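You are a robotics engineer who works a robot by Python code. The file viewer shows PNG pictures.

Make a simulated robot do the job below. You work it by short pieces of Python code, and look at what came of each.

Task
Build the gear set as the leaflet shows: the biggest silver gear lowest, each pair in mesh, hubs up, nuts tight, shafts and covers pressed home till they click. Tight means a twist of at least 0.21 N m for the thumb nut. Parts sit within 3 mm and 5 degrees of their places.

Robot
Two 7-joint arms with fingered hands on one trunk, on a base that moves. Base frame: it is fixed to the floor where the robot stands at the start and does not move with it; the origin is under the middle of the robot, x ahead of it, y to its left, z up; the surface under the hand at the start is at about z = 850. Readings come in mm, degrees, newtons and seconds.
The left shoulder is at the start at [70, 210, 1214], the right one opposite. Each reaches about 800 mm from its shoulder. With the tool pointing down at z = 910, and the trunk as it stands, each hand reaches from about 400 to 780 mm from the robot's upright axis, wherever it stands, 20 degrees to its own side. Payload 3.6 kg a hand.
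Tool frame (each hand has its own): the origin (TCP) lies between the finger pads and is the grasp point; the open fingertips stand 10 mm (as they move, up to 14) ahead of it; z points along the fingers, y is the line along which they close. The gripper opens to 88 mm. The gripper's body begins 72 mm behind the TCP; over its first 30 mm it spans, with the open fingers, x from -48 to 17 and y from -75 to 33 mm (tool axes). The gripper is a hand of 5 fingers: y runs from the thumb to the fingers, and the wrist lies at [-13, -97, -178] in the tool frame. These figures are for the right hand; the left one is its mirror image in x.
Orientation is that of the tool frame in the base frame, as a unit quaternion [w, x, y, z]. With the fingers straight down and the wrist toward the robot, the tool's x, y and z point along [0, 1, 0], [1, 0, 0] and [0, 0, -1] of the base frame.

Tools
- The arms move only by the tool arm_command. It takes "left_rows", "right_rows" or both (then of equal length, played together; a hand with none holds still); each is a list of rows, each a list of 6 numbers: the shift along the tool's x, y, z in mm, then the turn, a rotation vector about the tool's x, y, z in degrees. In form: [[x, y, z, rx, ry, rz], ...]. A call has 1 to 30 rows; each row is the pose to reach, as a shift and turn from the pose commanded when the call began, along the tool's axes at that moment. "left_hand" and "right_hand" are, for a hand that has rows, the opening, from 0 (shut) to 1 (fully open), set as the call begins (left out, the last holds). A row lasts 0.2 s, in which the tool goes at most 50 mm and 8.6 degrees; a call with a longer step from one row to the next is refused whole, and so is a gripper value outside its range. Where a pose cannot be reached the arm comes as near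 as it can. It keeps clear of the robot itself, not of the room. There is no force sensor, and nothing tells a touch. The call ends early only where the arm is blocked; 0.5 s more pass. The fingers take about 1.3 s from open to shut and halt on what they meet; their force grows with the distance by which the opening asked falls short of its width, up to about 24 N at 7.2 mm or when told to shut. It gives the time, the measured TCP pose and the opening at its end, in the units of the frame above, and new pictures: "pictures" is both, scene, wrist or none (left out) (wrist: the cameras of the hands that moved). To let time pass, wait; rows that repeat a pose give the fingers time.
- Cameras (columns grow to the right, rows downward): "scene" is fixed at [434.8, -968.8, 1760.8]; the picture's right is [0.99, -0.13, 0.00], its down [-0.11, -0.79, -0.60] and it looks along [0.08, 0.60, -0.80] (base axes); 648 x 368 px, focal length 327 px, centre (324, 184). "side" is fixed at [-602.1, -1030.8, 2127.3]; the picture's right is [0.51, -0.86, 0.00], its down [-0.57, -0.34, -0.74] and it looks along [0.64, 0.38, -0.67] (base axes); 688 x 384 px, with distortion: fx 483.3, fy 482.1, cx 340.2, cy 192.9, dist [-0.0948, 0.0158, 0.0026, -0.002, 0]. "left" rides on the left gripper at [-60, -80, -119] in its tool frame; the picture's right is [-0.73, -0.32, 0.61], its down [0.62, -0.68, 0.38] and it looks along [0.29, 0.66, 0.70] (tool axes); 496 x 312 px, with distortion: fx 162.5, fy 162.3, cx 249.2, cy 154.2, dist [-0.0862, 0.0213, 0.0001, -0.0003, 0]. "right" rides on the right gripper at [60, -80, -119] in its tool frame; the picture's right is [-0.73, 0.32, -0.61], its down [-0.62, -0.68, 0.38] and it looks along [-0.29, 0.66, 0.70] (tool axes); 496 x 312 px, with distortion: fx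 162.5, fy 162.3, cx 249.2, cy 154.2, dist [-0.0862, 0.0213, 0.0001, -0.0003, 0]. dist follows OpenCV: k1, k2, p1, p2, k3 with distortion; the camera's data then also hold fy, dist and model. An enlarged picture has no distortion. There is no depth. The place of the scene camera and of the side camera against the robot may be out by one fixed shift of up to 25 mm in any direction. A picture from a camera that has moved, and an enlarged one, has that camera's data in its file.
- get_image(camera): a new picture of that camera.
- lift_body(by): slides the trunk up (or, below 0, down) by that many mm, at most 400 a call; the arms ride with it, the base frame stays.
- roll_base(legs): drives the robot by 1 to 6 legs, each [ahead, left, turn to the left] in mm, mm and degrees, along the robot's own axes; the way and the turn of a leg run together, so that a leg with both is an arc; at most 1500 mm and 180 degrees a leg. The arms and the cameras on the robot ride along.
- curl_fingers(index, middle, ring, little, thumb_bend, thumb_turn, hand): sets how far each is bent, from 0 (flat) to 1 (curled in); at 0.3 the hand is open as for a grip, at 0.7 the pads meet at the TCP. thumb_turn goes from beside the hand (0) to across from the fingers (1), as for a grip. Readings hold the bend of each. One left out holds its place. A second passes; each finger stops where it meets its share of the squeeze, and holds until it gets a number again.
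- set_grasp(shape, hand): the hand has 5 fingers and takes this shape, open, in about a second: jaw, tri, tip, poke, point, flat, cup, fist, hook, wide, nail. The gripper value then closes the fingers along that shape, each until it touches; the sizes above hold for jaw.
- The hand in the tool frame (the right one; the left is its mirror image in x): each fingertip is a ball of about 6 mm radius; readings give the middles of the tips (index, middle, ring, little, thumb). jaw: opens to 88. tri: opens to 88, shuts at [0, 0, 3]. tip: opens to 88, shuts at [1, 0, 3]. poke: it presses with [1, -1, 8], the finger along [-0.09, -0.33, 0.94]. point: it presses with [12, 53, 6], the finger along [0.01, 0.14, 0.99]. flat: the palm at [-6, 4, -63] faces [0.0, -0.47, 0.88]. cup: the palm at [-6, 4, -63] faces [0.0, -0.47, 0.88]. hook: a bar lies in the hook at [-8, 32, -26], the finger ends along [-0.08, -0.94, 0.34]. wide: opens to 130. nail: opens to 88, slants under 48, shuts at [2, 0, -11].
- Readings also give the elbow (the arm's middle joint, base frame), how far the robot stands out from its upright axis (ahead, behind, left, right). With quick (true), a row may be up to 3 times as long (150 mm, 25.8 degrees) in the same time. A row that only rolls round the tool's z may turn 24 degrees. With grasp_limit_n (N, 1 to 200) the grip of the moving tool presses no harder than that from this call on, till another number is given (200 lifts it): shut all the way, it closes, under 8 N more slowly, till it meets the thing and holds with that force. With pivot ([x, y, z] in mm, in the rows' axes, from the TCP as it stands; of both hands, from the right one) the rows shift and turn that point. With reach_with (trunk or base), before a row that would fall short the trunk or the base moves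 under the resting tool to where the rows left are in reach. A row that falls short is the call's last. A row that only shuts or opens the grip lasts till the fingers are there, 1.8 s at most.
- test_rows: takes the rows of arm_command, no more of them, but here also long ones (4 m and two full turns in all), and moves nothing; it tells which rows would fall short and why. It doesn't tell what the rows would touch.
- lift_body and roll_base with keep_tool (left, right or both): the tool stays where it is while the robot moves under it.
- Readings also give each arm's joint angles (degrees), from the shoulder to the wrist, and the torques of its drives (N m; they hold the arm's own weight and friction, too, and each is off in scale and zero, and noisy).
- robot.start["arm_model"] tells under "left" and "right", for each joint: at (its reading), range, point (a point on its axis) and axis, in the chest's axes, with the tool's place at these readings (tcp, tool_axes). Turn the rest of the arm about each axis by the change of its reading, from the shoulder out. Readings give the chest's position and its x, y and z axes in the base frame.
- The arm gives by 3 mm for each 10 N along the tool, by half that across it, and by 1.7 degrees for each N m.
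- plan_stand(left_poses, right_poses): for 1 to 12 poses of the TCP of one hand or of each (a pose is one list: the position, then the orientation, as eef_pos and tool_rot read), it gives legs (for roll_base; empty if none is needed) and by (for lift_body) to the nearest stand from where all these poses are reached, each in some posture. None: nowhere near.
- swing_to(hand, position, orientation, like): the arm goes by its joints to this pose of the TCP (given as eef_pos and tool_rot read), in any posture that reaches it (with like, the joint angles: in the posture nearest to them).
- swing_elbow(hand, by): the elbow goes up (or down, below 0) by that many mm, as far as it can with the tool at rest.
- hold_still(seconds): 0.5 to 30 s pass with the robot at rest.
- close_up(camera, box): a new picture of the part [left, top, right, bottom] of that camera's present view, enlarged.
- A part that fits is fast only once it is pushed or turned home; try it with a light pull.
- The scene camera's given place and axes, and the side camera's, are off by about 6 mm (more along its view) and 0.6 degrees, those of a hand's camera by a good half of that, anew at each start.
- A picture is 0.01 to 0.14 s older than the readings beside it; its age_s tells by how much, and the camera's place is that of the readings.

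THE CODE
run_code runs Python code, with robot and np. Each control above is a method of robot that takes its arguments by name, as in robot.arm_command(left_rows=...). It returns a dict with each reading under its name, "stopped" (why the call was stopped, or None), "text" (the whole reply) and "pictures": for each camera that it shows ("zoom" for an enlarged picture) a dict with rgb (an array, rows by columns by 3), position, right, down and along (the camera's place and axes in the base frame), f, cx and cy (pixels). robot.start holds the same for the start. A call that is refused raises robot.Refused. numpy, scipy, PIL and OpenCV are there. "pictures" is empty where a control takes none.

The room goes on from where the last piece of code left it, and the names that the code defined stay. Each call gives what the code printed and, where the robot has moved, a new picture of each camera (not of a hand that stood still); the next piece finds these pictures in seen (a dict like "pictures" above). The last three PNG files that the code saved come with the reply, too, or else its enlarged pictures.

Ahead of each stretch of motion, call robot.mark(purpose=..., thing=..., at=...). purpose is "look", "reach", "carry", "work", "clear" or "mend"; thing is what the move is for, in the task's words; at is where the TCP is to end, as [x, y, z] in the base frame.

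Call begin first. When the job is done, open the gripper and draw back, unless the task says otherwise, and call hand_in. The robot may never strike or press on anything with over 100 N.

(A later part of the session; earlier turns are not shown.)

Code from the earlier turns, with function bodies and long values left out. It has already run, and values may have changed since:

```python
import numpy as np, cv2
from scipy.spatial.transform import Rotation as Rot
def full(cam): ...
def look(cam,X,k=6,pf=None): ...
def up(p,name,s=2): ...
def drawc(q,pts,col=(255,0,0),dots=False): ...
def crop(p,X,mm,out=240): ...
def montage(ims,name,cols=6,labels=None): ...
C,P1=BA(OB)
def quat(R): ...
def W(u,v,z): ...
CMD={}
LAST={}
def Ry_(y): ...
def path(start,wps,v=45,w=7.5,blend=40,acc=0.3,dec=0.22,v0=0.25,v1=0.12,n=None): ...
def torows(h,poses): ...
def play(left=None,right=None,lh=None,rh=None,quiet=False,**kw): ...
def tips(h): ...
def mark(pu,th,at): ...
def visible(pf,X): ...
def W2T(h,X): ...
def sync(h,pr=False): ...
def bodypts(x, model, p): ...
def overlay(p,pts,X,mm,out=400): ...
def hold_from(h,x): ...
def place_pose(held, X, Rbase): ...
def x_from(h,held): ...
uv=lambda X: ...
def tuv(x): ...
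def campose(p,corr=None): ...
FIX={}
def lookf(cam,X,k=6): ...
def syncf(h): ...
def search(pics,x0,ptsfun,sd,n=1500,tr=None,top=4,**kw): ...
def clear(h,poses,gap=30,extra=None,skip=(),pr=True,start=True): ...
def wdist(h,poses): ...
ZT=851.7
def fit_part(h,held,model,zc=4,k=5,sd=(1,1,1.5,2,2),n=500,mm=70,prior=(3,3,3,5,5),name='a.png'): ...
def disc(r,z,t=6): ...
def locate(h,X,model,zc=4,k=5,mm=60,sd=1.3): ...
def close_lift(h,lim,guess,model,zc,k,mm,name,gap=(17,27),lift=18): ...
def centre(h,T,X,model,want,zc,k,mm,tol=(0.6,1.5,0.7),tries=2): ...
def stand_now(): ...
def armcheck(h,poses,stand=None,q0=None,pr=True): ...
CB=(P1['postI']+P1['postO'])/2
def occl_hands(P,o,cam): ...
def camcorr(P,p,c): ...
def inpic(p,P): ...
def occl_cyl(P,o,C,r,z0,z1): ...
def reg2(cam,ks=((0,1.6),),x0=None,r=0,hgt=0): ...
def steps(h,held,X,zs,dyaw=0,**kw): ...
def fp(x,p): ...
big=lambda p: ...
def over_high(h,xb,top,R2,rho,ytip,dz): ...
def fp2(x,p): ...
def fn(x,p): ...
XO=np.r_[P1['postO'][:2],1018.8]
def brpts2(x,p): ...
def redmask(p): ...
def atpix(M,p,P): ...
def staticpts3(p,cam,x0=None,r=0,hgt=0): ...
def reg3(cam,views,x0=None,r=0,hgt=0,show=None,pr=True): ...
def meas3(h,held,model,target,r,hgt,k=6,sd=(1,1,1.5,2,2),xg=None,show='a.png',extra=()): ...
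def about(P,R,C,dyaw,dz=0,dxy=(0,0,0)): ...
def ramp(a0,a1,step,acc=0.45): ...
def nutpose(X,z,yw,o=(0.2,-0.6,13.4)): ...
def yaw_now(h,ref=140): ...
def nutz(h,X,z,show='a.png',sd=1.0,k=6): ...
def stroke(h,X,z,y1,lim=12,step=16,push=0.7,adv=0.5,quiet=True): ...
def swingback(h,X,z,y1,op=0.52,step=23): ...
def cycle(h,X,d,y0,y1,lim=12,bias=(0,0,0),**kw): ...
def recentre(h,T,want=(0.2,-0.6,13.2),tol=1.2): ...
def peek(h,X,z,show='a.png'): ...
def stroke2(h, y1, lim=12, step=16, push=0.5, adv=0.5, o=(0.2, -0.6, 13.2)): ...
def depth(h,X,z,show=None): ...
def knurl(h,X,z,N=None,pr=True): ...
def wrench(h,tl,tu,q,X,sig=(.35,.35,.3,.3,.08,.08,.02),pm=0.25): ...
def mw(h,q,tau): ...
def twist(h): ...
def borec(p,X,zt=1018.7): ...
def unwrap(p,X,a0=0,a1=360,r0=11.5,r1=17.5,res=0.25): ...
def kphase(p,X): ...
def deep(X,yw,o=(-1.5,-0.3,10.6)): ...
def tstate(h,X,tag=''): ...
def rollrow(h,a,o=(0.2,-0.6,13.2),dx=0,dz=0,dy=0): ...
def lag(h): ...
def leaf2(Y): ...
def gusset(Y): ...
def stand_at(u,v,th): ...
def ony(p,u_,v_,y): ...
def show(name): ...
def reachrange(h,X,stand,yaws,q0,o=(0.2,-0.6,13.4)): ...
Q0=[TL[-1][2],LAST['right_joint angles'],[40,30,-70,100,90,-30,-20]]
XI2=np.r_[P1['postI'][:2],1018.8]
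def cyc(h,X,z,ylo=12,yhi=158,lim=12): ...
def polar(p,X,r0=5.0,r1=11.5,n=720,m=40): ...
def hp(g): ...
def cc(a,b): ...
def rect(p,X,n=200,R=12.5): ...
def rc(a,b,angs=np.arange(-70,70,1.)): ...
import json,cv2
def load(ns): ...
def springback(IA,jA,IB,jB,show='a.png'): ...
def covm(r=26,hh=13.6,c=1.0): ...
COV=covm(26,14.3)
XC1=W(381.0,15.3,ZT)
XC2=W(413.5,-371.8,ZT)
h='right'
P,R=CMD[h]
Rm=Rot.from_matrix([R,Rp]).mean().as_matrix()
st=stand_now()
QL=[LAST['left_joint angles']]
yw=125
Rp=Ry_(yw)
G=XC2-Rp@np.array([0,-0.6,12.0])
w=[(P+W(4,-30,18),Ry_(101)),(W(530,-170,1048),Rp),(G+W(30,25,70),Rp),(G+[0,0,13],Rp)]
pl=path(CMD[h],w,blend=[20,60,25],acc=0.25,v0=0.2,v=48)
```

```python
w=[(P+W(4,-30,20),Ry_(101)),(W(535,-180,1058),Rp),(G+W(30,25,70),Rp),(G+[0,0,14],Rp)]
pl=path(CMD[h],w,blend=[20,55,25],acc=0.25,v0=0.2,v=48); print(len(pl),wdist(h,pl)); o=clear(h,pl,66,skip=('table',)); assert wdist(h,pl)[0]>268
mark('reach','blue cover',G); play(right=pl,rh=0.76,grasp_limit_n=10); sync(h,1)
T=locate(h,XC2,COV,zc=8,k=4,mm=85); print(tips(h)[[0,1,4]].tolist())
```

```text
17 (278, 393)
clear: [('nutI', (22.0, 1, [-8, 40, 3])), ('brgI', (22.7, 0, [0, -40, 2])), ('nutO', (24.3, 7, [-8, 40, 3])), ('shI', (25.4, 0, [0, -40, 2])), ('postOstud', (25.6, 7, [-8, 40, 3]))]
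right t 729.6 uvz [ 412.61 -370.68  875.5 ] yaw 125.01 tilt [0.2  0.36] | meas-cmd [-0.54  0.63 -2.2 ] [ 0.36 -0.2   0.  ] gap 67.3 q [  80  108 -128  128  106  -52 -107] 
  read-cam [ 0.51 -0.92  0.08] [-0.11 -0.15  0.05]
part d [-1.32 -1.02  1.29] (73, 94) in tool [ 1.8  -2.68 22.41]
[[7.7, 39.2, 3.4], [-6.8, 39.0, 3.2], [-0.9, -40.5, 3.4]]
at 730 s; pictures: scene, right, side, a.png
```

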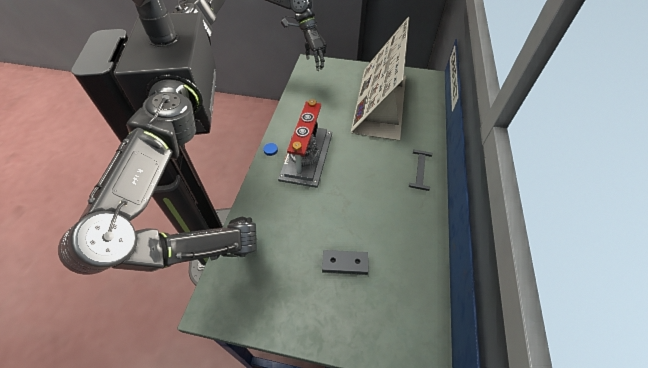

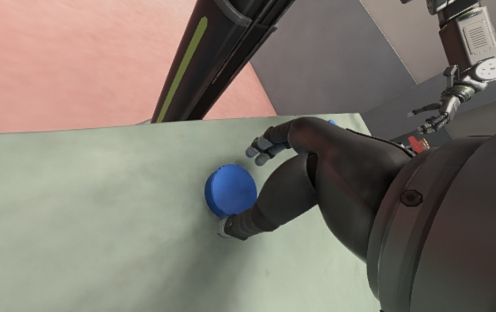

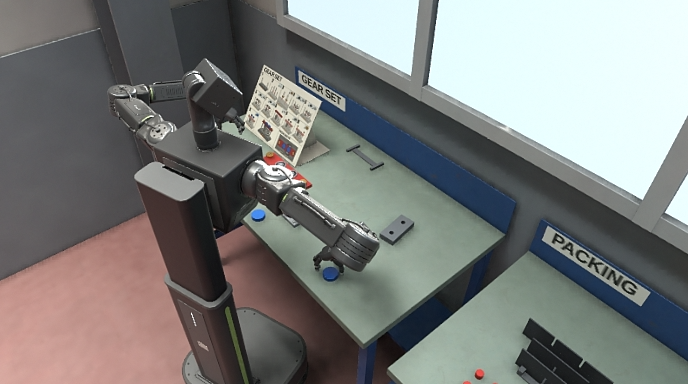

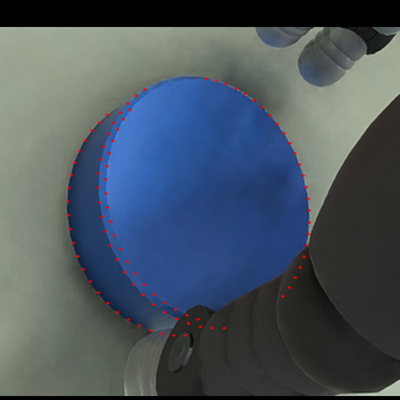

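```python
def covm(r=26,hh=14.3,c=1.0): return [('c',hh,r-c,(-80,40)),('c',hh-c,r,(-80,40)),('c',hh,r-c,(130,250)),('c',0,r,(-70,70))]
p=look(h,XC2+[0,0,8],4)
for hh in(13.3,14.0,14.7):
    x,q=search([p],np.r_[XC2[:2],26.1,hh,1.0],lambda x,p: bodypts(np.r_[x[:2],ZT,0,0],covm(*x[2:]),p),[1,1,.3,.4,.2],n=400,prior=[4,4,2,2,1]); print(uv(np.r_[x[:2],ZT]-XC2),x[2:],q,W2T(h,np.r_[x[:2],ZT]))
up(np.hstack([overlay(p,bodypts(np.r_[x[:2],ZT,0,0],covm(*x[2:]),p)[0],np.r_[x[:2],859],70,500),crop(p,np.r_[x[:2],859],70,500)['rgb']]),'a.png',1)
```

```text
[-1.31 -0.52  0.  ] [26.1  13.95  0.  ] (78, 84) [ 1.5  -2.28 23.7 ]
[-1.31 -0.53  0.  ] [26.09 13.96  0.  ] (78, 84) [ 1.51 -2.29 23.7 ]
[-1.31 -0.53  0.  ] [26.1  13.95  0.  ] (78, 84) [ 1.51 -2.29 23.7 ]
Traceback (most recent call last):
  File "code275", line 5, in <module>
    up(np.hstack([overlay(p,bodypts(np.r_[x[:2],ZT,0,0],covm(*x[2:]),p)[0],np.r_[x[:2],859],70,500),crop(p,np.r_[x[:2],859],70,500)['rgb']]),'a.png',1)
       ~~~~~~~~~^^^^^^^^^^^^^^^^^^^^^^^^^^^^^^^^^^^^^^^^^^^^^^^^^^^^^^^^^^^^^^^^^^^^^^^^^^^^^^^^^^^^^^^^^^^^^^^^^^^^^^^^^^^^^^^^^^^^^^^^^^^^
ValueError: all the input arrays must have same number of dimensions, but the array at index 0 has 1 dimension(s) and the array at index 1 has 3 dimension(s)
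at 730 s; pictures: 3022_zoom.png
```

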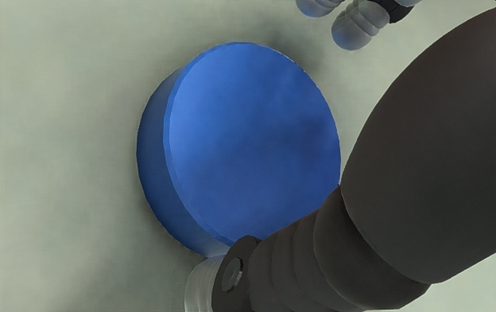

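```python
res=[]
for c in(0.8,1.0,1.2,1.5):
    x,q=search([p],np.r_[XC2[:2]+W(-1.3,-.5,0)[:2],26.1,14.3],lambda x,p: bodypts(np.r_[x[:2],ZT,0,0],covm(*x[2:],c),p),[.7,.7,.3,.5],n=400,prior=[4,4,2,2]); print(c,uv(np.r_[x[:2],ZT]-XC2),x[2:],q,W2T(h,np.r_[x[:2],ZT])); res.append((q[0],c,x))
_,c,x=max(res,key=lambda t:t[0])
montage([overlay(p,bodypts(np.r_[x[:2],ZT,0,0],covm(*x[2:],c),p)[0],np.r_[x[:2],859],66,600),crop(p,np.r_[x[:2],859],66,600)['rgb']],'a.png',2)
```

```text
0.8 [-1.3  -0.56  0.  ] [26.06 14.91] (66, 84) [ 1.52 -2.33 23.7 ]
1.0 [-1.29 -0.5   0.  ] [26.12 14.99] (69, 84) [ 1.48 -2.28 23.7 ]
1.2 [-1.31 -0.38  0.  ] [26.22 14.97] (67, 84) [ 1.42 -2.17 23.7 ]
1.5 [-1.31 -0.44  0.  ] [26.17 15.44] (55, 84) [ 1.46 -2.23 23.7 ]
at 730 s; pictures: a.png
```

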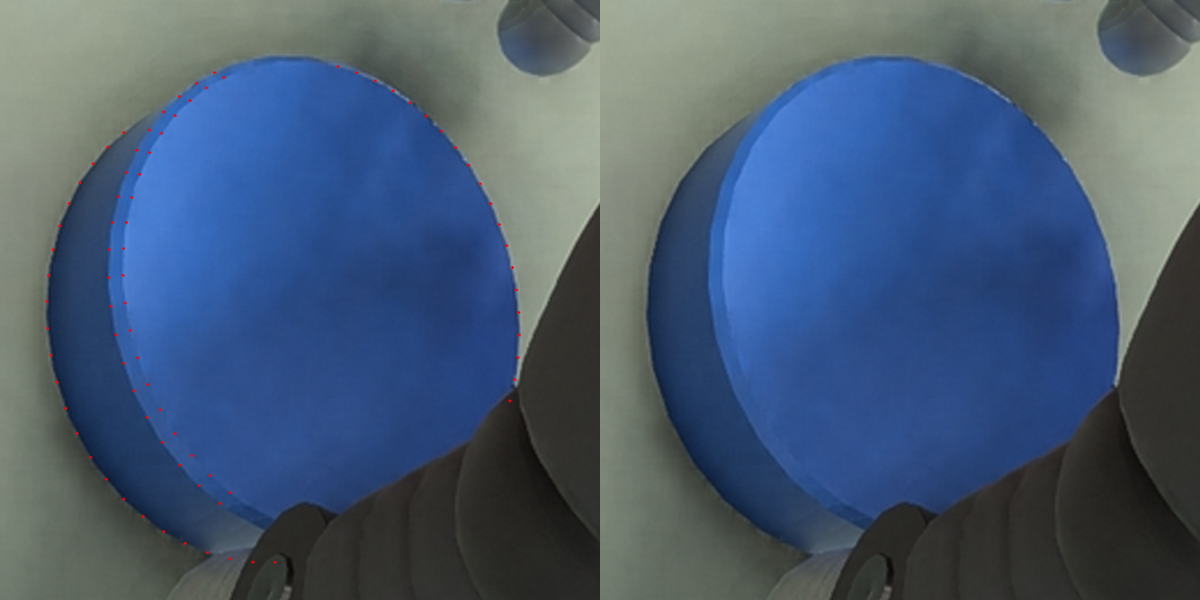

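```python
COV=covm(26.03,15.0,1.0); XC2=np.r_[x[:2],ZT]; T=locate(h,XC2,COV,zc=8,k=4,mm=85,sd=0.6)
T=centre(h,T,XC2,COV,(0.0,-0.6,12.3),zc=8,k=4,mm=85,tol=(0.8,1.5,1.0),tries=1); print(tips(h)[[0,1,4]].tolist())
```

```text
part d [-0.03 -0.29  0.37] (70, 84) in tool [ 1.66 -2.49 23.33]
part d [ 0.04  0.19 -1.1 ] (65, 84) in tool [ 0.43 -2.04 12.45]
[[7.7, 39.2, 3.4], [-6.8, 39.0, 3.2], [-0.9, -40.5, 3.4]]
at 731 s; pictures: scene, right, side, a.png
```

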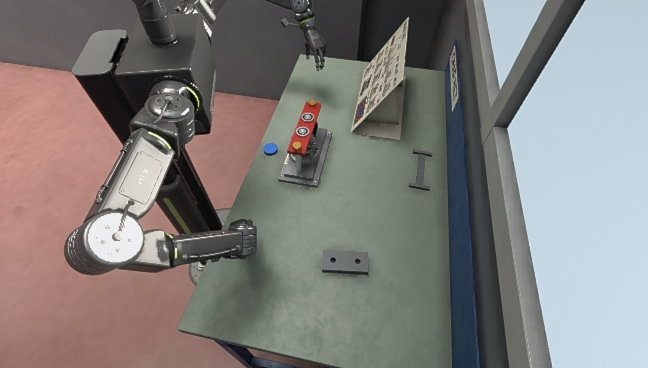

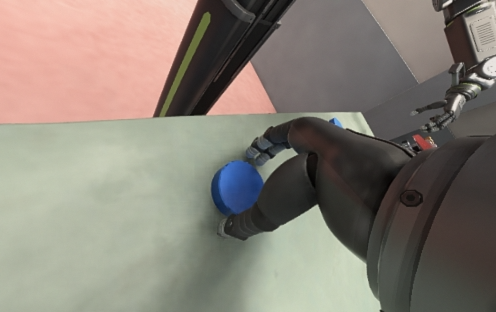

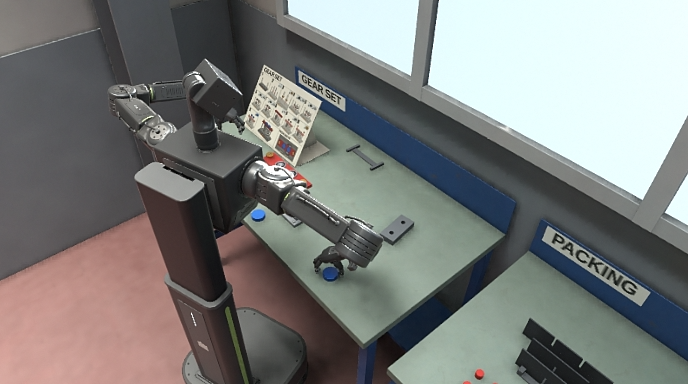

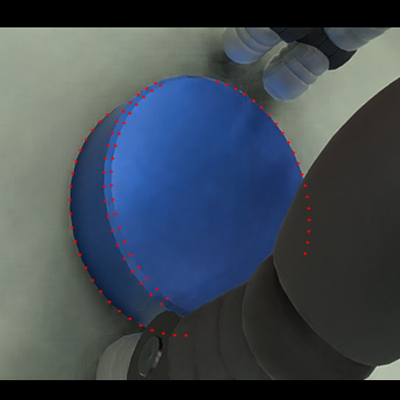

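```python
HELD=close_lift(h,10,(0,-0.8,12.2),COV,zc=8,k=4,mm=85,name='blue cover',gap=(44,54),lift=18)
```

```text
closed 43.3 [[7.2, 26.5, 2.9], [-7.6, 26.4, 3.3], [0.0, -32.0, 2.2]]
Traceback (most recent call last):
  File "code278", line 1, in <module>
    HELD=close_lift(h,10,(0,-0.8,12.2),COV,zc=8,k=4,mm=85,name='blue cover',gap=(44,54),lift=18)
  File "code107", line 3, in close_lift
    grip(h,0,lim=lim,quiet=True); print('closed',LAST[h+'_finger_gap'],tips(h)[[0,1,4]].tolist()); assert gap[0]<LAST[h+'_finger_gap']<gap[1]
                                                                                                          ^^^^^^^^^^^^^^^^^^^^^^^^^^^^^^^^^^^
AssertionError
at 733 s; pictures: scene, right, side
```

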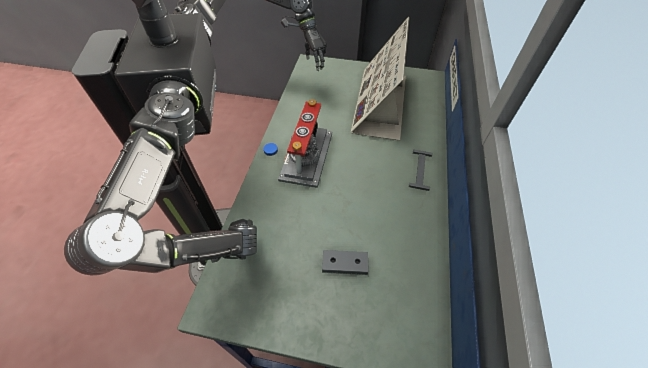

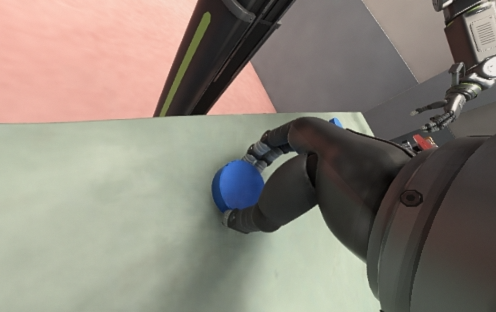

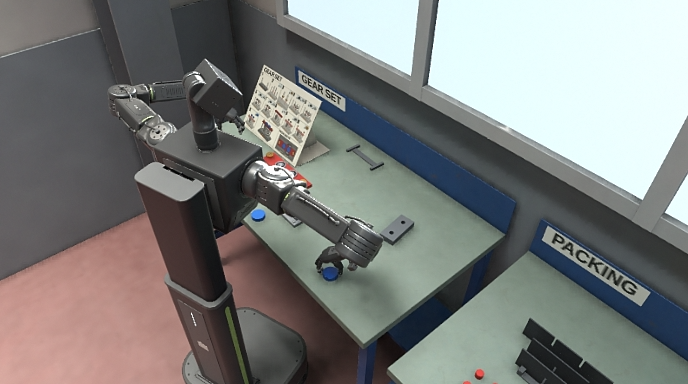

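```python
H=fit_part(h,(np.array([0,-2.5,12.2]),np.array([0,0.0,-1.])),COV,zc=8,k=4,mm=90,name=None); x=x_from(h,H); p=look(h,x[:3]+[0,0,8],3.5)
montage([overlay(p,bodypts(x,COV,p)[0],x[:3]+[0,0,8],100,500),look('side',XC2+[0,0,10],8)['rgb']],'a.png',2)
```

```text
held [ 1.21 -1.4  12.34] [-1.3  0.7] (62, 84) at [ 412.23 -372.39  851.64] tilt [0.52 0.85]
at 733 s; pictures: a.png
```

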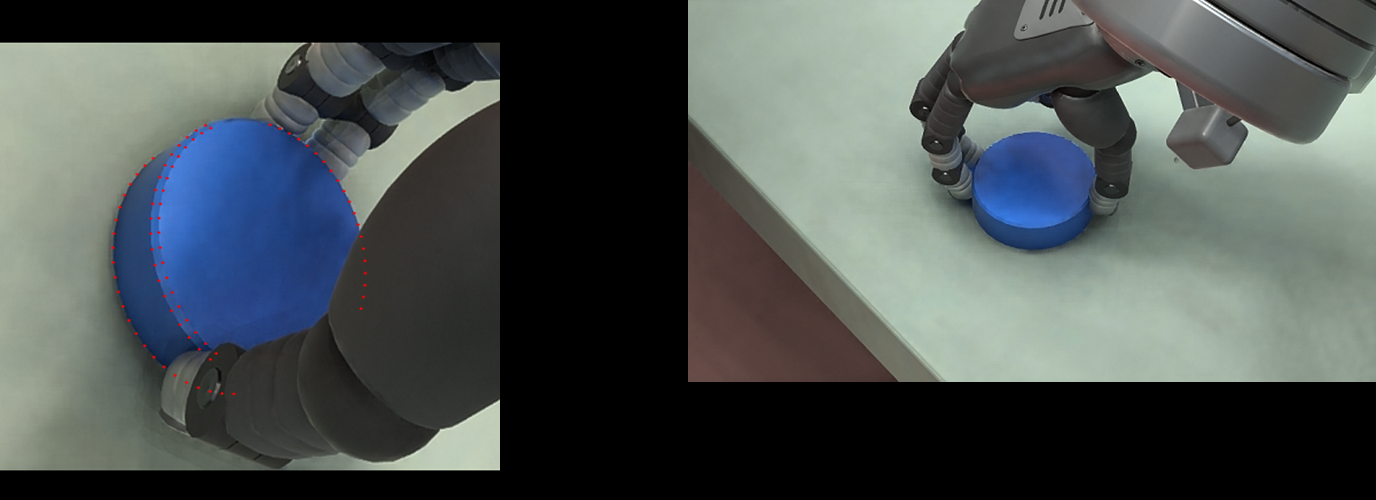

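```python
HELD=(np.array([0.8,-1.6,12.3]),np.array([0,0,-1.])); XHO=np.r_[P1['holeO'][:2],1002.7]; XHI=np.r_[P1['holeI'][:2],1002.7]
P,R=CMD[h]; c=place_pose(HELD,np.r_[XHO[:2],1018.0],Ry_(130))
w=[(P+[0,0,45],R),(W(480,-300,975),R),(W(535,-175,1062),c[1]),(c[0]+W(2,-8,28),c[1]),(c[0]+[0,0,10],c[1]),c]
pl=[(P+[0,0,z],R) for z in(1,4)]; pl+=path(pl[-1],w,v=42,blend=[20,50,50,20,6],acc=0.2,v0=0.15,dec=0.2,v1=0.08)
print(len(pl),wdist(h,pl)); o=clear(h,pl[:-3],48,extra=disc(26,12),skip=('table',)); armcheck(h,pl); tt=robot.test_rows(right_rows=torows(h,pl))['text']; print(tt[:100])
assert min(v[0] for v in o.values())>4 and tt.startswith('every')
mark('carry','blue cover onto the output bearing',c[0]); play(right=pl); sync(h,1); print(tips(h)[[0,1,4]].tolist())
HELD=meas3(h,HELD,COV,XHO,26,15,k=4,extra=[('left',XHO+[0,0,15],6)])
```

```text
19 (284, 364)
clear: [('nutO', (21.1, 15, 'held')), ('postOstud', (22.2, 14, 'held')), ('shO', (24.6, 15, 'held')), ('brgO', (26.6, 15, 'held')), ('bridge', (34.8, 15, 'held'))]
right ik err 0.0 margin 9 arm clear (142, 'table', 0) q [ 85.  42. -92. 117. 109. -58. -44.] elbow [ 582. -376. 1225.] reach 363
every row is in reach
right fingertips at the last pose, as now bent (base frame): [[466.0, -170.0, 
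right t 738.2 uvz [ 518.57  -18.76 1032.7 ] yaw 130.11 tilt [ 0.31 -0.08] | meas-cmd [ 0.68 -0.9   2.4 ] [-0.09 -0.31  0.11] gap 42.4 q [ 90  42 -96 118 112 -55 -44] 
  read-cam [0.65 0.56 0.63] [-0.12 -0.09  0.03]
[[8.3, 25.7, 4.6], [-7.6, 26.4, 3.3], [0.0, -32.0, 2.2]]
  reg3 right [ 0.93 -0.07  0.64 -0.19 -0.13  0.12] (168, 418)
off [ 1.12 -1.67] z 1020.8 tilt [-0.47  1.17] (64, 84)
held [ 0.88 -2.64 11.02] [-0.42  0.89]
at 738 s; pictures: scene, right, side, a.png
```

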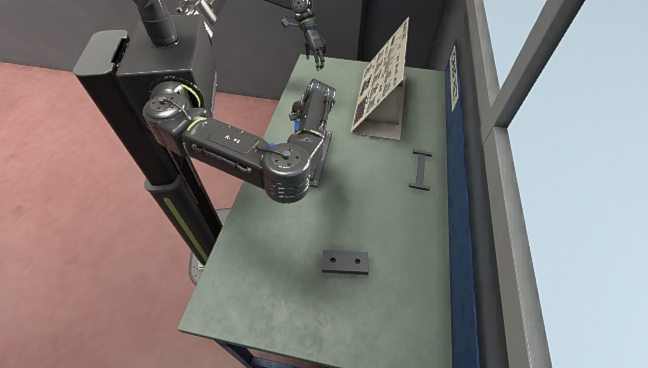

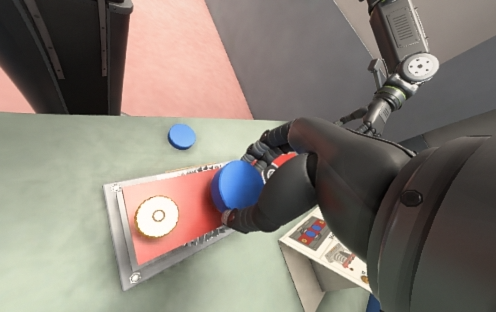

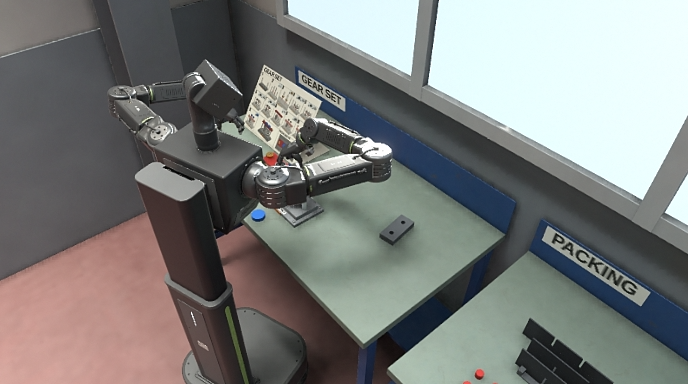

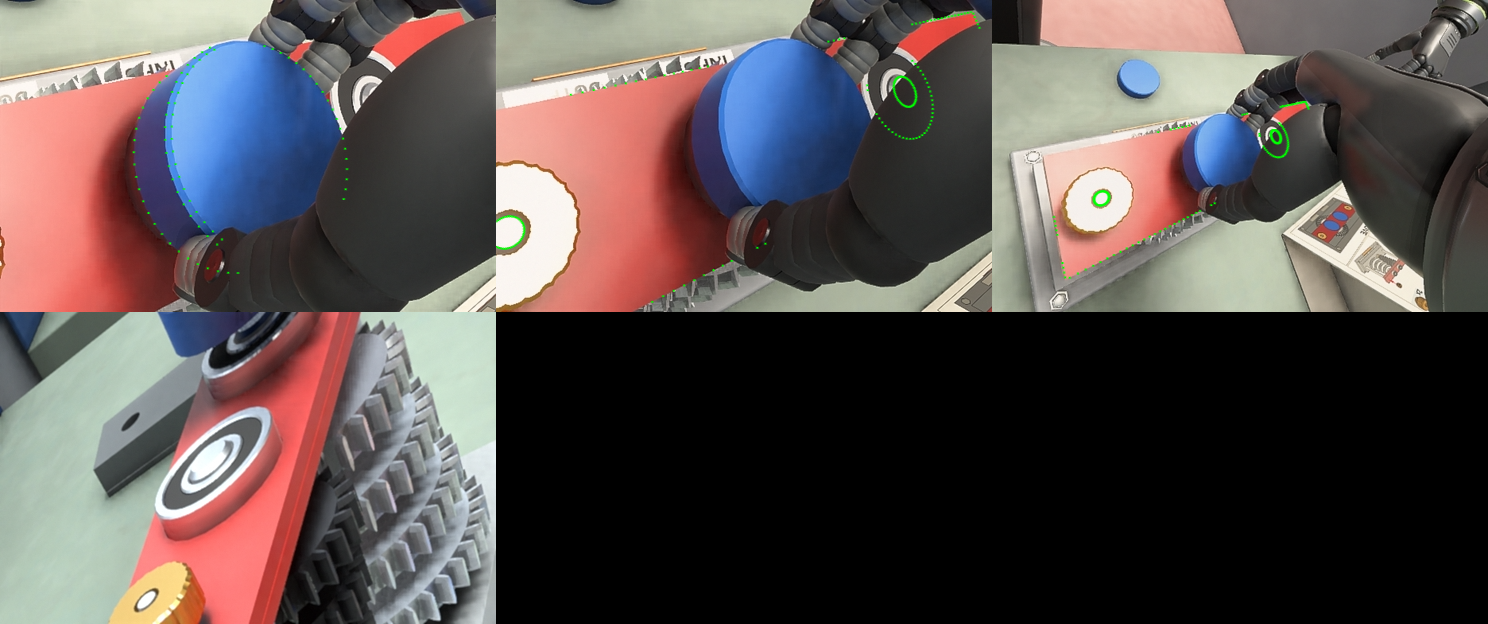

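```python
show('meas2')
HELD=(np.array([1.0,-2.2,11.6]),HELD[1]*0.7+np.array([0,0,-1.])*0.3); HELD=(HELD[0],HELD[1]/np.linalg.norm(HELD[1]))
P,R=CMD[h]; c=place_pose(HELD,np.r_[XHO[:2],1013.8],R)
play(right=[(P+(c[0]-P)*np.array([a,a,b]),c[1]) for a,b in((.6,.25),(1,.7),(1,1))])
HELD2=meas3(h,HELD,COV,XHO,26,15,k=4,extra=[('left',XHO+[0,0,10],8)])
```

```text
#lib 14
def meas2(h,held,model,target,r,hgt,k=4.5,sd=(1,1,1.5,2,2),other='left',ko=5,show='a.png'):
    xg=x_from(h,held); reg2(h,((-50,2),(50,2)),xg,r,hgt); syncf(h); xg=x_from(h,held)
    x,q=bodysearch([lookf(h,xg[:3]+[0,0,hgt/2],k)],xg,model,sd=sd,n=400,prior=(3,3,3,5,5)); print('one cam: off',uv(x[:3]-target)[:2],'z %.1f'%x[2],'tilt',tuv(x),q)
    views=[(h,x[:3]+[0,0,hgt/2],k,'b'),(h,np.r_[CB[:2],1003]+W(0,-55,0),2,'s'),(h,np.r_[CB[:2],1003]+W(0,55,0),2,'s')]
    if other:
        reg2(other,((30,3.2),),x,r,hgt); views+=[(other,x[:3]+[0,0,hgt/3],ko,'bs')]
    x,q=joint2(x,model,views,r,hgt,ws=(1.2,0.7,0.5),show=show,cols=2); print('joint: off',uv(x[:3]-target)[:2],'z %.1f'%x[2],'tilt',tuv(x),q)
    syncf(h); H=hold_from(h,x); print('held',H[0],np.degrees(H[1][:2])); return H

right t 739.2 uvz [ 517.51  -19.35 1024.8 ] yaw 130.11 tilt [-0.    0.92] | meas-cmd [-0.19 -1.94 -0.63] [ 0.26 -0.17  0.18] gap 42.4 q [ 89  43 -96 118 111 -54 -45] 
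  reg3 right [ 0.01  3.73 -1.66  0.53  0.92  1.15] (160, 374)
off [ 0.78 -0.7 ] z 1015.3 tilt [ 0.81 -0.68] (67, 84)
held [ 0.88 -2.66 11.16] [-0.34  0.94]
at 739 s; pictures: scene, right, side, a.png
```

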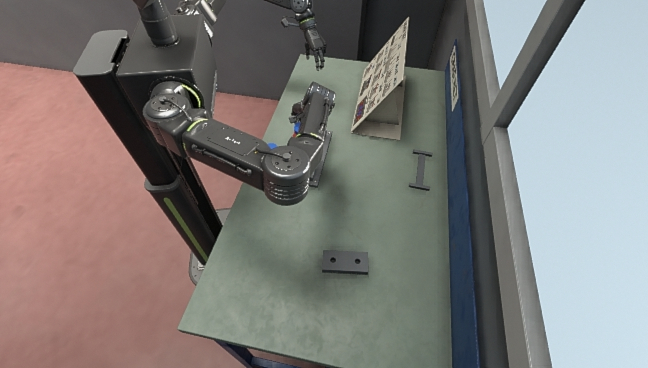

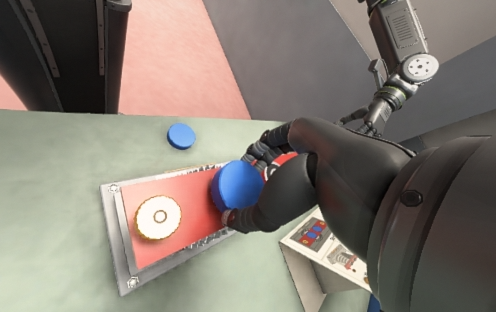

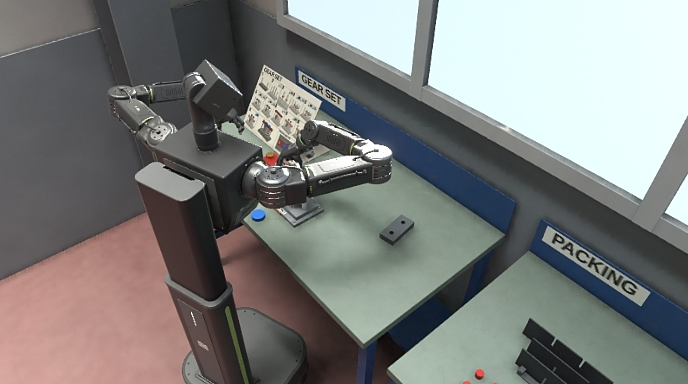

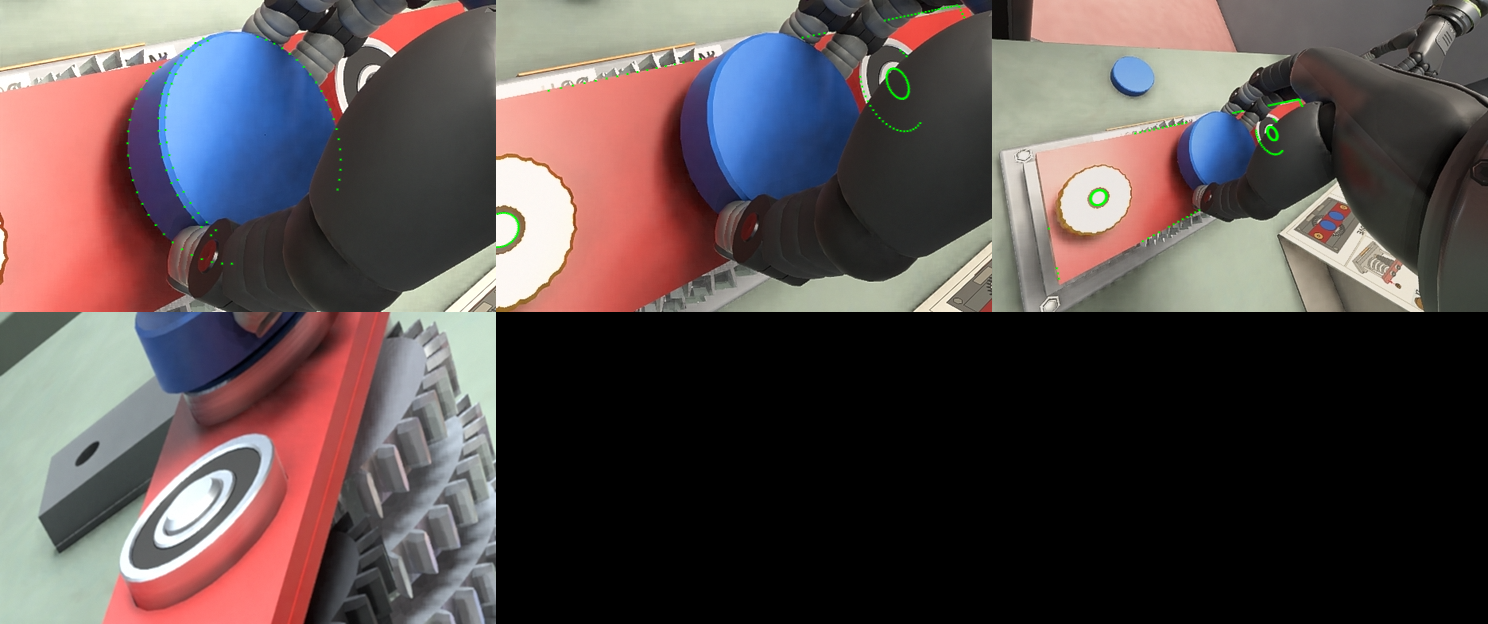

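```python
show('joint2'); show('reg2'); show('search'); show('lookf'); show('camcorr'); show('occl_hands'); show('proj'); show('campose')
```

```text
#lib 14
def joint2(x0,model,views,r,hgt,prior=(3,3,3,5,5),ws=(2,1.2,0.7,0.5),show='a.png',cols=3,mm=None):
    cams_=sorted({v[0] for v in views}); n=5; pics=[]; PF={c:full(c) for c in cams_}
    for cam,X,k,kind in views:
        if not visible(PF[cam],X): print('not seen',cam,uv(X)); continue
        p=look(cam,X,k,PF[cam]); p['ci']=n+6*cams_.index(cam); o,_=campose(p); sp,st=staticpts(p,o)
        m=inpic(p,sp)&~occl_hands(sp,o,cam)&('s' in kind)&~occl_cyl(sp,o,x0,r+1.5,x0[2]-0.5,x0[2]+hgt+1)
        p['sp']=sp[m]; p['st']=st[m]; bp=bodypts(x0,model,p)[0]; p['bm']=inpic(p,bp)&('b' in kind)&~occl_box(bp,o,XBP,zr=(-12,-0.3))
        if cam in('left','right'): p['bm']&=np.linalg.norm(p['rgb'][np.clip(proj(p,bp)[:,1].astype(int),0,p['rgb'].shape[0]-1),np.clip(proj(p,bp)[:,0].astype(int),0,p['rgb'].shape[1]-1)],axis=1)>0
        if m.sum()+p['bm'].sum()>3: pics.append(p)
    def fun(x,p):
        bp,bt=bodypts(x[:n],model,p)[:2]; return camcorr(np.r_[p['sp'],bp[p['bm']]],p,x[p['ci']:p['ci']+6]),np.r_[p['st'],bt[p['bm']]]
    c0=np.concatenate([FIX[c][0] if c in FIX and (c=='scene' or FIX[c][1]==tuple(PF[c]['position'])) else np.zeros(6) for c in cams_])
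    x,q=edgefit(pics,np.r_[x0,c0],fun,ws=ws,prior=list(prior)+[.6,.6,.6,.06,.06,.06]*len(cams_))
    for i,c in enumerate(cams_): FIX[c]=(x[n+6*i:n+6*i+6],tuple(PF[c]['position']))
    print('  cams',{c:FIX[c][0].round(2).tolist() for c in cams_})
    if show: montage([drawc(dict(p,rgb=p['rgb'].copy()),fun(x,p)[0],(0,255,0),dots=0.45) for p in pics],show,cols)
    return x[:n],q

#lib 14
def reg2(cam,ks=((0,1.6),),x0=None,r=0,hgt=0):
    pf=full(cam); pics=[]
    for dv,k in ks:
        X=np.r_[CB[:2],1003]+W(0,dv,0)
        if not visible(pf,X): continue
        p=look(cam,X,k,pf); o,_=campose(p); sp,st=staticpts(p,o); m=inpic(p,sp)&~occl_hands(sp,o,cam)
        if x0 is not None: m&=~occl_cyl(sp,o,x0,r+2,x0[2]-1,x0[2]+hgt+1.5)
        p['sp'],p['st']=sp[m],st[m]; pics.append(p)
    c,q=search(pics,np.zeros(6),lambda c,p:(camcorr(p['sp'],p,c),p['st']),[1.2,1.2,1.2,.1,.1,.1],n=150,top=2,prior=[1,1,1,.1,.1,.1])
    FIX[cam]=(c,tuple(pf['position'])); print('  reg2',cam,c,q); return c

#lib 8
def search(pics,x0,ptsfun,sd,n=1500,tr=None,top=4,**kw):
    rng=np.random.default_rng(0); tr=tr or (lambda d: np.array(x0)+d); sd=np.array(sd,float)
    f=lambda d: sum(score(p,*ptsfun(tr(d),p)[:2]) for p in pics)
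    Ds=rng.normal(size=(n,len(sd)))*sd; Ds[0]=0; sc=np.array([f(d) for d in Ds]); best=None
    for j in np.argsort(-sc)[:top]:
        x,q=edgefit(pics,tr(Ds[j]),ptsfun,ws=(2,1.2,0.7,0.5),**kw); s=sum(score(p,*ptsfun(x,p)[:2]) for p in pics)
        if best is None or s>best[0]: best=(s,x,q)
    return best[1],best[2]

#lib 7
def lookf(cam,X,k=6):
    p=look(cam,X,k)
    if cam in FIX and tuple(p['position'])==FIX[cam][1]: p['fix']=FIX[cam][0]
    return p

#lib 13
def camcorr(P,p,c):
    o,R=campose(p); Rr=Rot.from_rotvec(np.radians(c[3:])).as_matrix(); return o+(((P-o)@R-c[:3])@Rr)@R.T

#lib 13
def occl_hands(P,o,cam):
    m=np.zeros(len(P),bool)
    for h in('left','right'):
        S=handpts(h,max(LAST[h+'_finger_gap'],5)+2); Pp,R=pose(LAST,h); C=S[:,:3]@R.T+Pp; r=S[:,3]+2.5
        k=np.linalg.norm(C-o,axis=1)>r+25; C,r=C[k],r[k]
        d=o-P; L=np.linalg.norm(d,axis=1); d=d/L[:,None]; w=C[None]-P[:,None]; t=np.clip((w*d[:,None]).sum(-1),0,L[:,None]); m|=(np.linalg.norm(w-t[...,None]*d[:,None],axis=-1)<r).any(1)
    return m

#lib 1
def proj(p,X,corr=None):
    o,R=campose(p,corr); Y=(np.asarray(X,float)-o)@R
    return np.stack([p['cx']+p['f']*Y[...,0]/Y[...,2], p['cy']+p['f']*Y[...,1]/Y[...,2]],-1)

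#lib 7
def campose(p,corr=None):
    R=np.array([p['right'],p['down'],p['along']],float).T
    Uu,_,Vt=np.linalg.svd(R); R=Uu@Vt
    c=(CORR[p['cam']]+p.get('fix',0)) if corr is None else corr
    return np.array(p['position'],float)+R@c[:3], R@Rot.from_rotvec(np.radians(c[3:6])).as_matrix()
at 739 s; pictures: none, as the robot has not moved
```

```python
code='''
from matplotlib.path import Path as MPath
'''
Km=np.array([[162.5,0,249.2],[0,162.3,154.2],[0,0,1]]); DIST=np.array([-0.0862,0.0213,0.0001,-0.0003,0])
HP=np.array([(238,160),(258,128),(288,112),(340,117),(388,143),(496,128),(496,312),(368,312),(360,250),(318,212),(278,240),(240,246),(214,236),(214,205),(250,198),(260,172)],float)
def ownmask(cam,P,pf):
    hp=HP.copy()
    if cam=='left': hp[:,0]=498.4-hp[:,0]
    n=cv2.undistortPointsIter(hp[:,None],Km,DIST,None,None,(3,50,1e-9))[:,0].astype(np.float32)
    o,R=campose(pf); Y=(P-o)@R; y=Y[:,:2]/Y[:,2:]; return np.array([cv2.pointPolygonTest(n,(float(a),float(b)),False)>=0 for a,b in y],bool)
def stat4(p,cam,pf,x0=None,r=0,hgt=0):
    sp,st=staticpts3(p,cam,x0,r,hgt); o,_=campose(p)
    for C in(XO,XI2):
        a,b=bodypts(np.r_[C[:2],1002.7,0,0],[('c',16,4.3,(-180,180))],p)[:2]; m=inpic(p,a)&~occl_hands(a,o,cam)
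        if x0 is not None: m&=~occl_cyl(a,o,x0,r+1.2,x0[2]-.5,x0[2]+hgt+1)
        sp=np.r_[sp,a[m]]; st=np.r_[st,b[m]]
    m=~ownmask(cam,sp,pf) if cam in('left','right') and len(sp) else np.ones(len(sp),bool); return sp[m],st[m]
def reg4(cam,views,x0=None,r=0,hgt=0,pa=0.08):
    pf=full(cam); pics=[]
    for X,k in views:
        if not visible(pf,X): continue
        p=look(cam,X,k,pf); p['sp'],p['st']=stat4(p,cam,pf,x0,r,hgt)
        if len(p['sp'])>3: pics.append(p)
    c,q=search(pics,np.zeros(6),lambda c,p:(camcorr(p['sp'],p,c),p['st']),[.9,.9,.9,.08,.08,.08],n=150,top=2,prior=[.7,.7,.7,pa,pa,pa])
    FIX[cam]=(c,tuple(pf['position'])); print('  reg4',cam,c,q)
    return [drawc(dict(p,rgb=p['rgb'].copy()),camcorr(p['sp'],p,c),(0,255,0),dots=0.45) for p in pics]
COVS=[('c',0,26.03,(-80,80)),('c',14,26.03,(-75,75)),('s',1,14,26.03)]
def meas4(h,x0,target,other=None,views=None,oviews=None,show='a.png',dosync=False,sd=(.8,.8,1,1.2,1.2),prior=(3,3,3,3,3)):
    ims=reg4(h,views,x0,26,15); pics=[lookf(h,x0[:3]+[0,0,8],4)]; pics[0]['model']=COV; pics[0]['pf']=full(h)
    if other:
        ims+=reg4(other,oviews,x0,26,15); p=lookf(other,x0[:3]+[0,0,6],6); p['model']=COVS+[('c',15,25.03,(110,250))]; p['pf']=full(other); pics.append(p)
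    for p in pics:
        bp=bodypts(x0,p['model'],p)[0]; o,_=campose(p); p['bm']=inpic(p,bp)&~ownmask(p['cam'],bp,p['pf'])
        if p['cam']!=h: p['bm']&=~occl_hands(bp,o,p['cam'])
    f=lambda x,p: [a[p['bm']] for a in bodypts(x,p['model'],p)[:2]]
    x,q=search(pics,x0,f,sd,n=400,prior=prior); print('off',uv(x[:3]-target)[:2],'z %.2f'%x[2],'tilt',tuv(x),q)
    if show: montage([drawc(dict(p,rgb=p['rgb'].copy()),f(x,p)[0],(0,255,0),dots=0.6) for p in pics]+ims,show,3)
    if dosync: syncf(h); H=hold_from(h,x); print('held',H[0],np.degrees(H[1][:2])); return x,H
    return x
FIX.pop(h,None); sync(h); LAST[h+'_eef_pos']=list(CMD[h][0]); LAST[h+'_tool_rot']=quat(CMD[h][1])
VR=[(np.r_[XO[:2],1010],3),(np.r_[CB[:2],1000]+W(0,-40,0),1.5)]; VL=[(np.r_[XI2[:2],1010],6),(np.r_[XHI[:2],1005],5)]
x,H=meas4(h,x_from(h,HELD2),XHO,'left',VR,VL,dosync=True)
```

```text
reg4 right [ 0.86  1.54 -0.51  0.    0.04 -0.01] (281, 291)
  reg4 left [-0.3   0.12 -2.84 -0.34 -0.07 -0.  ] (548, 679)
off [-0.26 -0.67] z 1014.30 tilt [-0.14  0.16] (69, 75)
held [ 0.89 -2.49 11.28] [-0.5   0.92]
at 739 s; pictures: a.png
```

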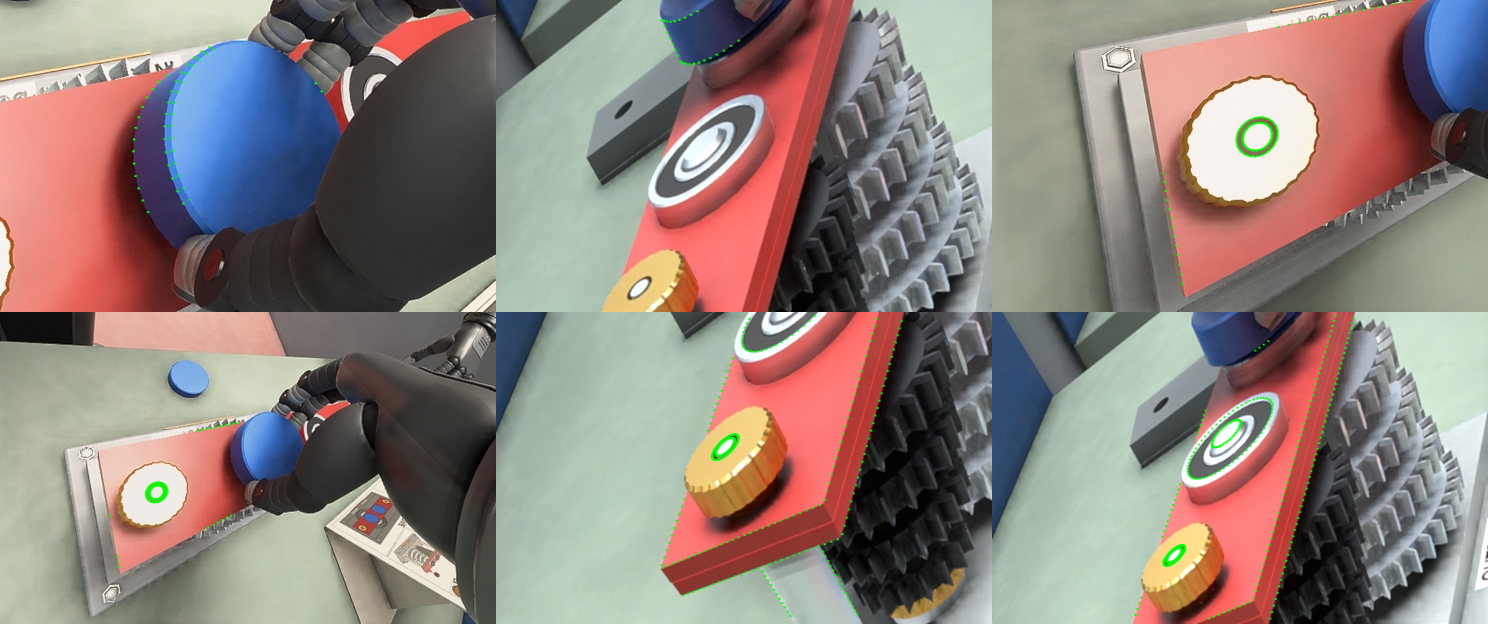

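```python
HELD=H; tq0=LAST['right_joint torques']
steps(h,HELD,XHO,[1013.2,1011.5,1009.5,1007.5,1005.8,1004.6]); print(tq0)
x=meas4(h,x_from(h,HELD),XHO,'left',VR,VL); print(hold_from(h,x)[0])
```

```text
right t 740.7 uvz [ 517.29  -17.84 1017.3 ] yaw 130.11 tilt [-0.63  1.09] | meas-cmd [-0.14 -0.51  1.38] [0.07 0.41 0.02] gap 43.0 q [ 88  42 -97 117 111 -54 -46] 
  read-cam [-0.53  1.38 -0.86] [ 0.01 -0.04  0.11]
[[8.4, 25.0, 3.5], [-7.4, 25.3, 1.9], [0.0, -32.0, 2.2]] [9.15, 0.15, 3.57, 1.25, -0.13, -0.17, 0.0]
[11.61, -0.04, 6.06, 0.35, 0.18, 0.5, 0.03]
  reg4 right [ 1.43 -0.29  0.78 -0.03  0.14 -0.01] (318, 329)
  reg4 left [-0.32  0.06 -2.51 -0.3  -0.06  0.01] (544, 676)
off [ 0.45 -0.16] z 1009.50 tilt [ 3.11 -2.57] (72, 82)
[-0.34 -1.21  8.64]
at 741 s; pictures: scene, right, side, a.png
```

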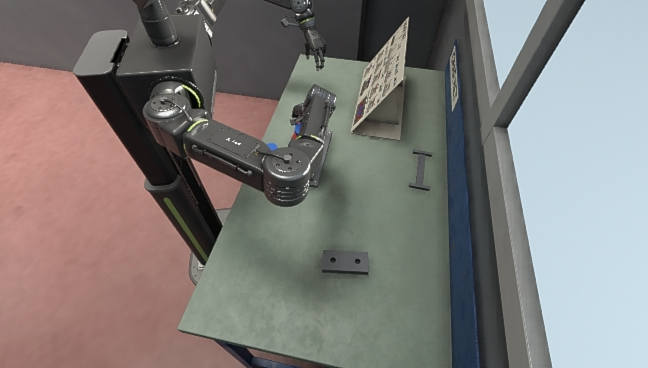

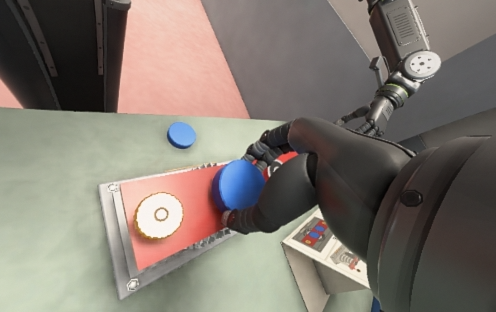

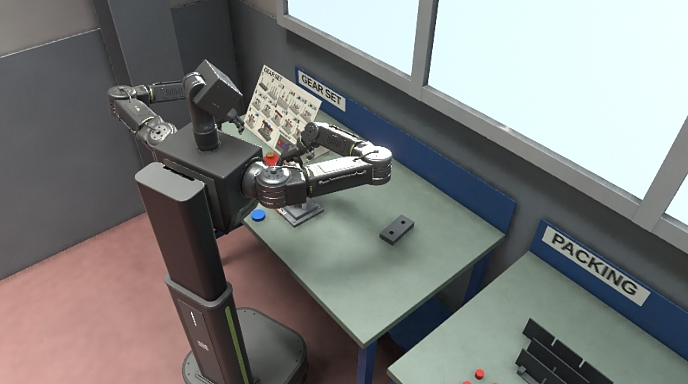

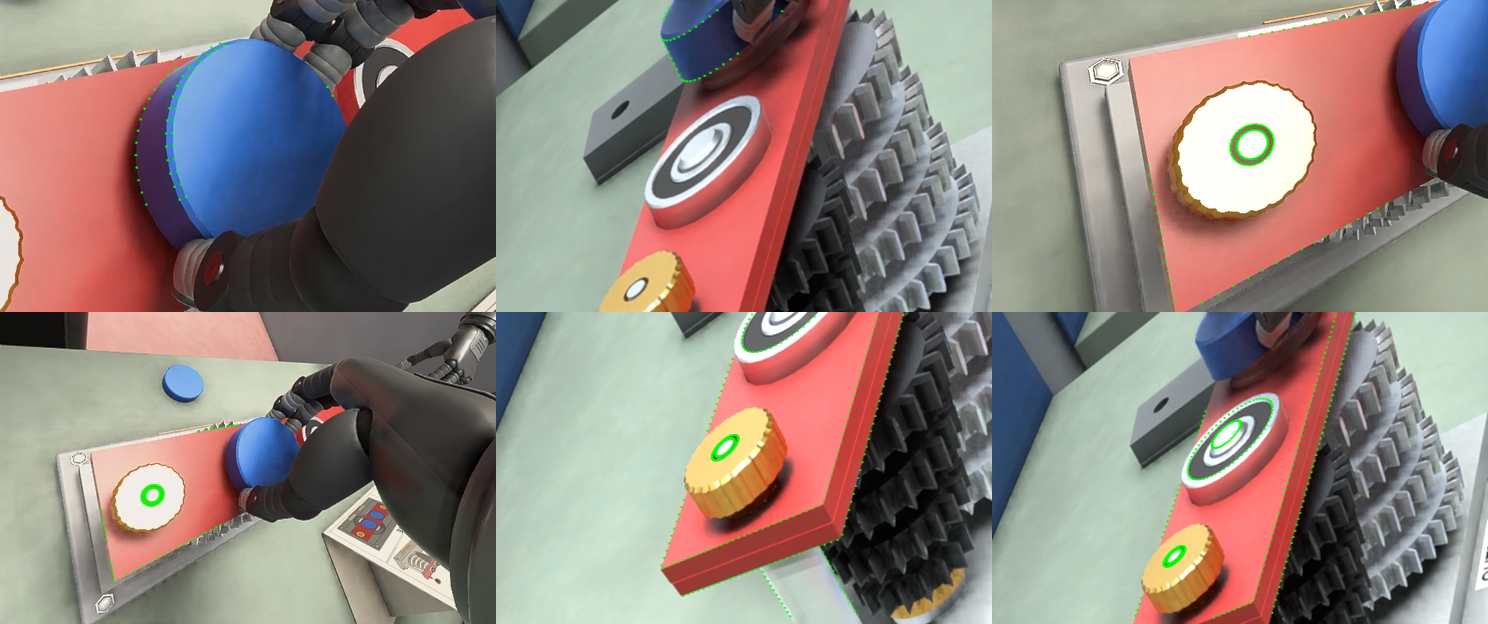

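```python
P,R=CMD[h]; d=W(-0.77,0.64,0)
play(right=[(P+d*0.7+[0,0,0.5],R),(P+d*1.5+[0,0,0.5],R),(P+d*1.5+[0,0,-0.3],R)]); print(tips(h)[[0,1,4]].tolist(),LAST['right_joint torques'])
x=meas4(h,x,XHO,'left',VR,VL); print(hold_from(h,x)[0])
```

```text
right t 741.8 uvz [ 517.09  -17.27 1014.4 ] yaw 130.11 tilt [-0.67  0.94] | meas-cmd [ 0.42  0.99 -3.46] [-0.14  0.01  0.11] gap 43.4 q [ 87  42 -97 117 110 -54 -45] 
[[7.1, 24.3, 4.1], [-7.1, 25.4, 2.4], [1.0, -32.0, 2.2]] [12.31, -1.0, 5.72, 1.63, 0.35, 0.51, 0.09]
  reg4 right [ 0.05  0.67 -1.31 -0.09  0.03  0.  ] (291, 300)
  reg4 left [-0.34  0.11 -2.66 -0.3  -0.05 -0.  ] (546, 674)
off [-0.74 -0.1 ] z 1006.86 tilt [ 1.58 -1.33] (53, 78)
[ 1.21 -2.32  7.5 ]
at 742 s; pictures: scene, right, side, a.png
```

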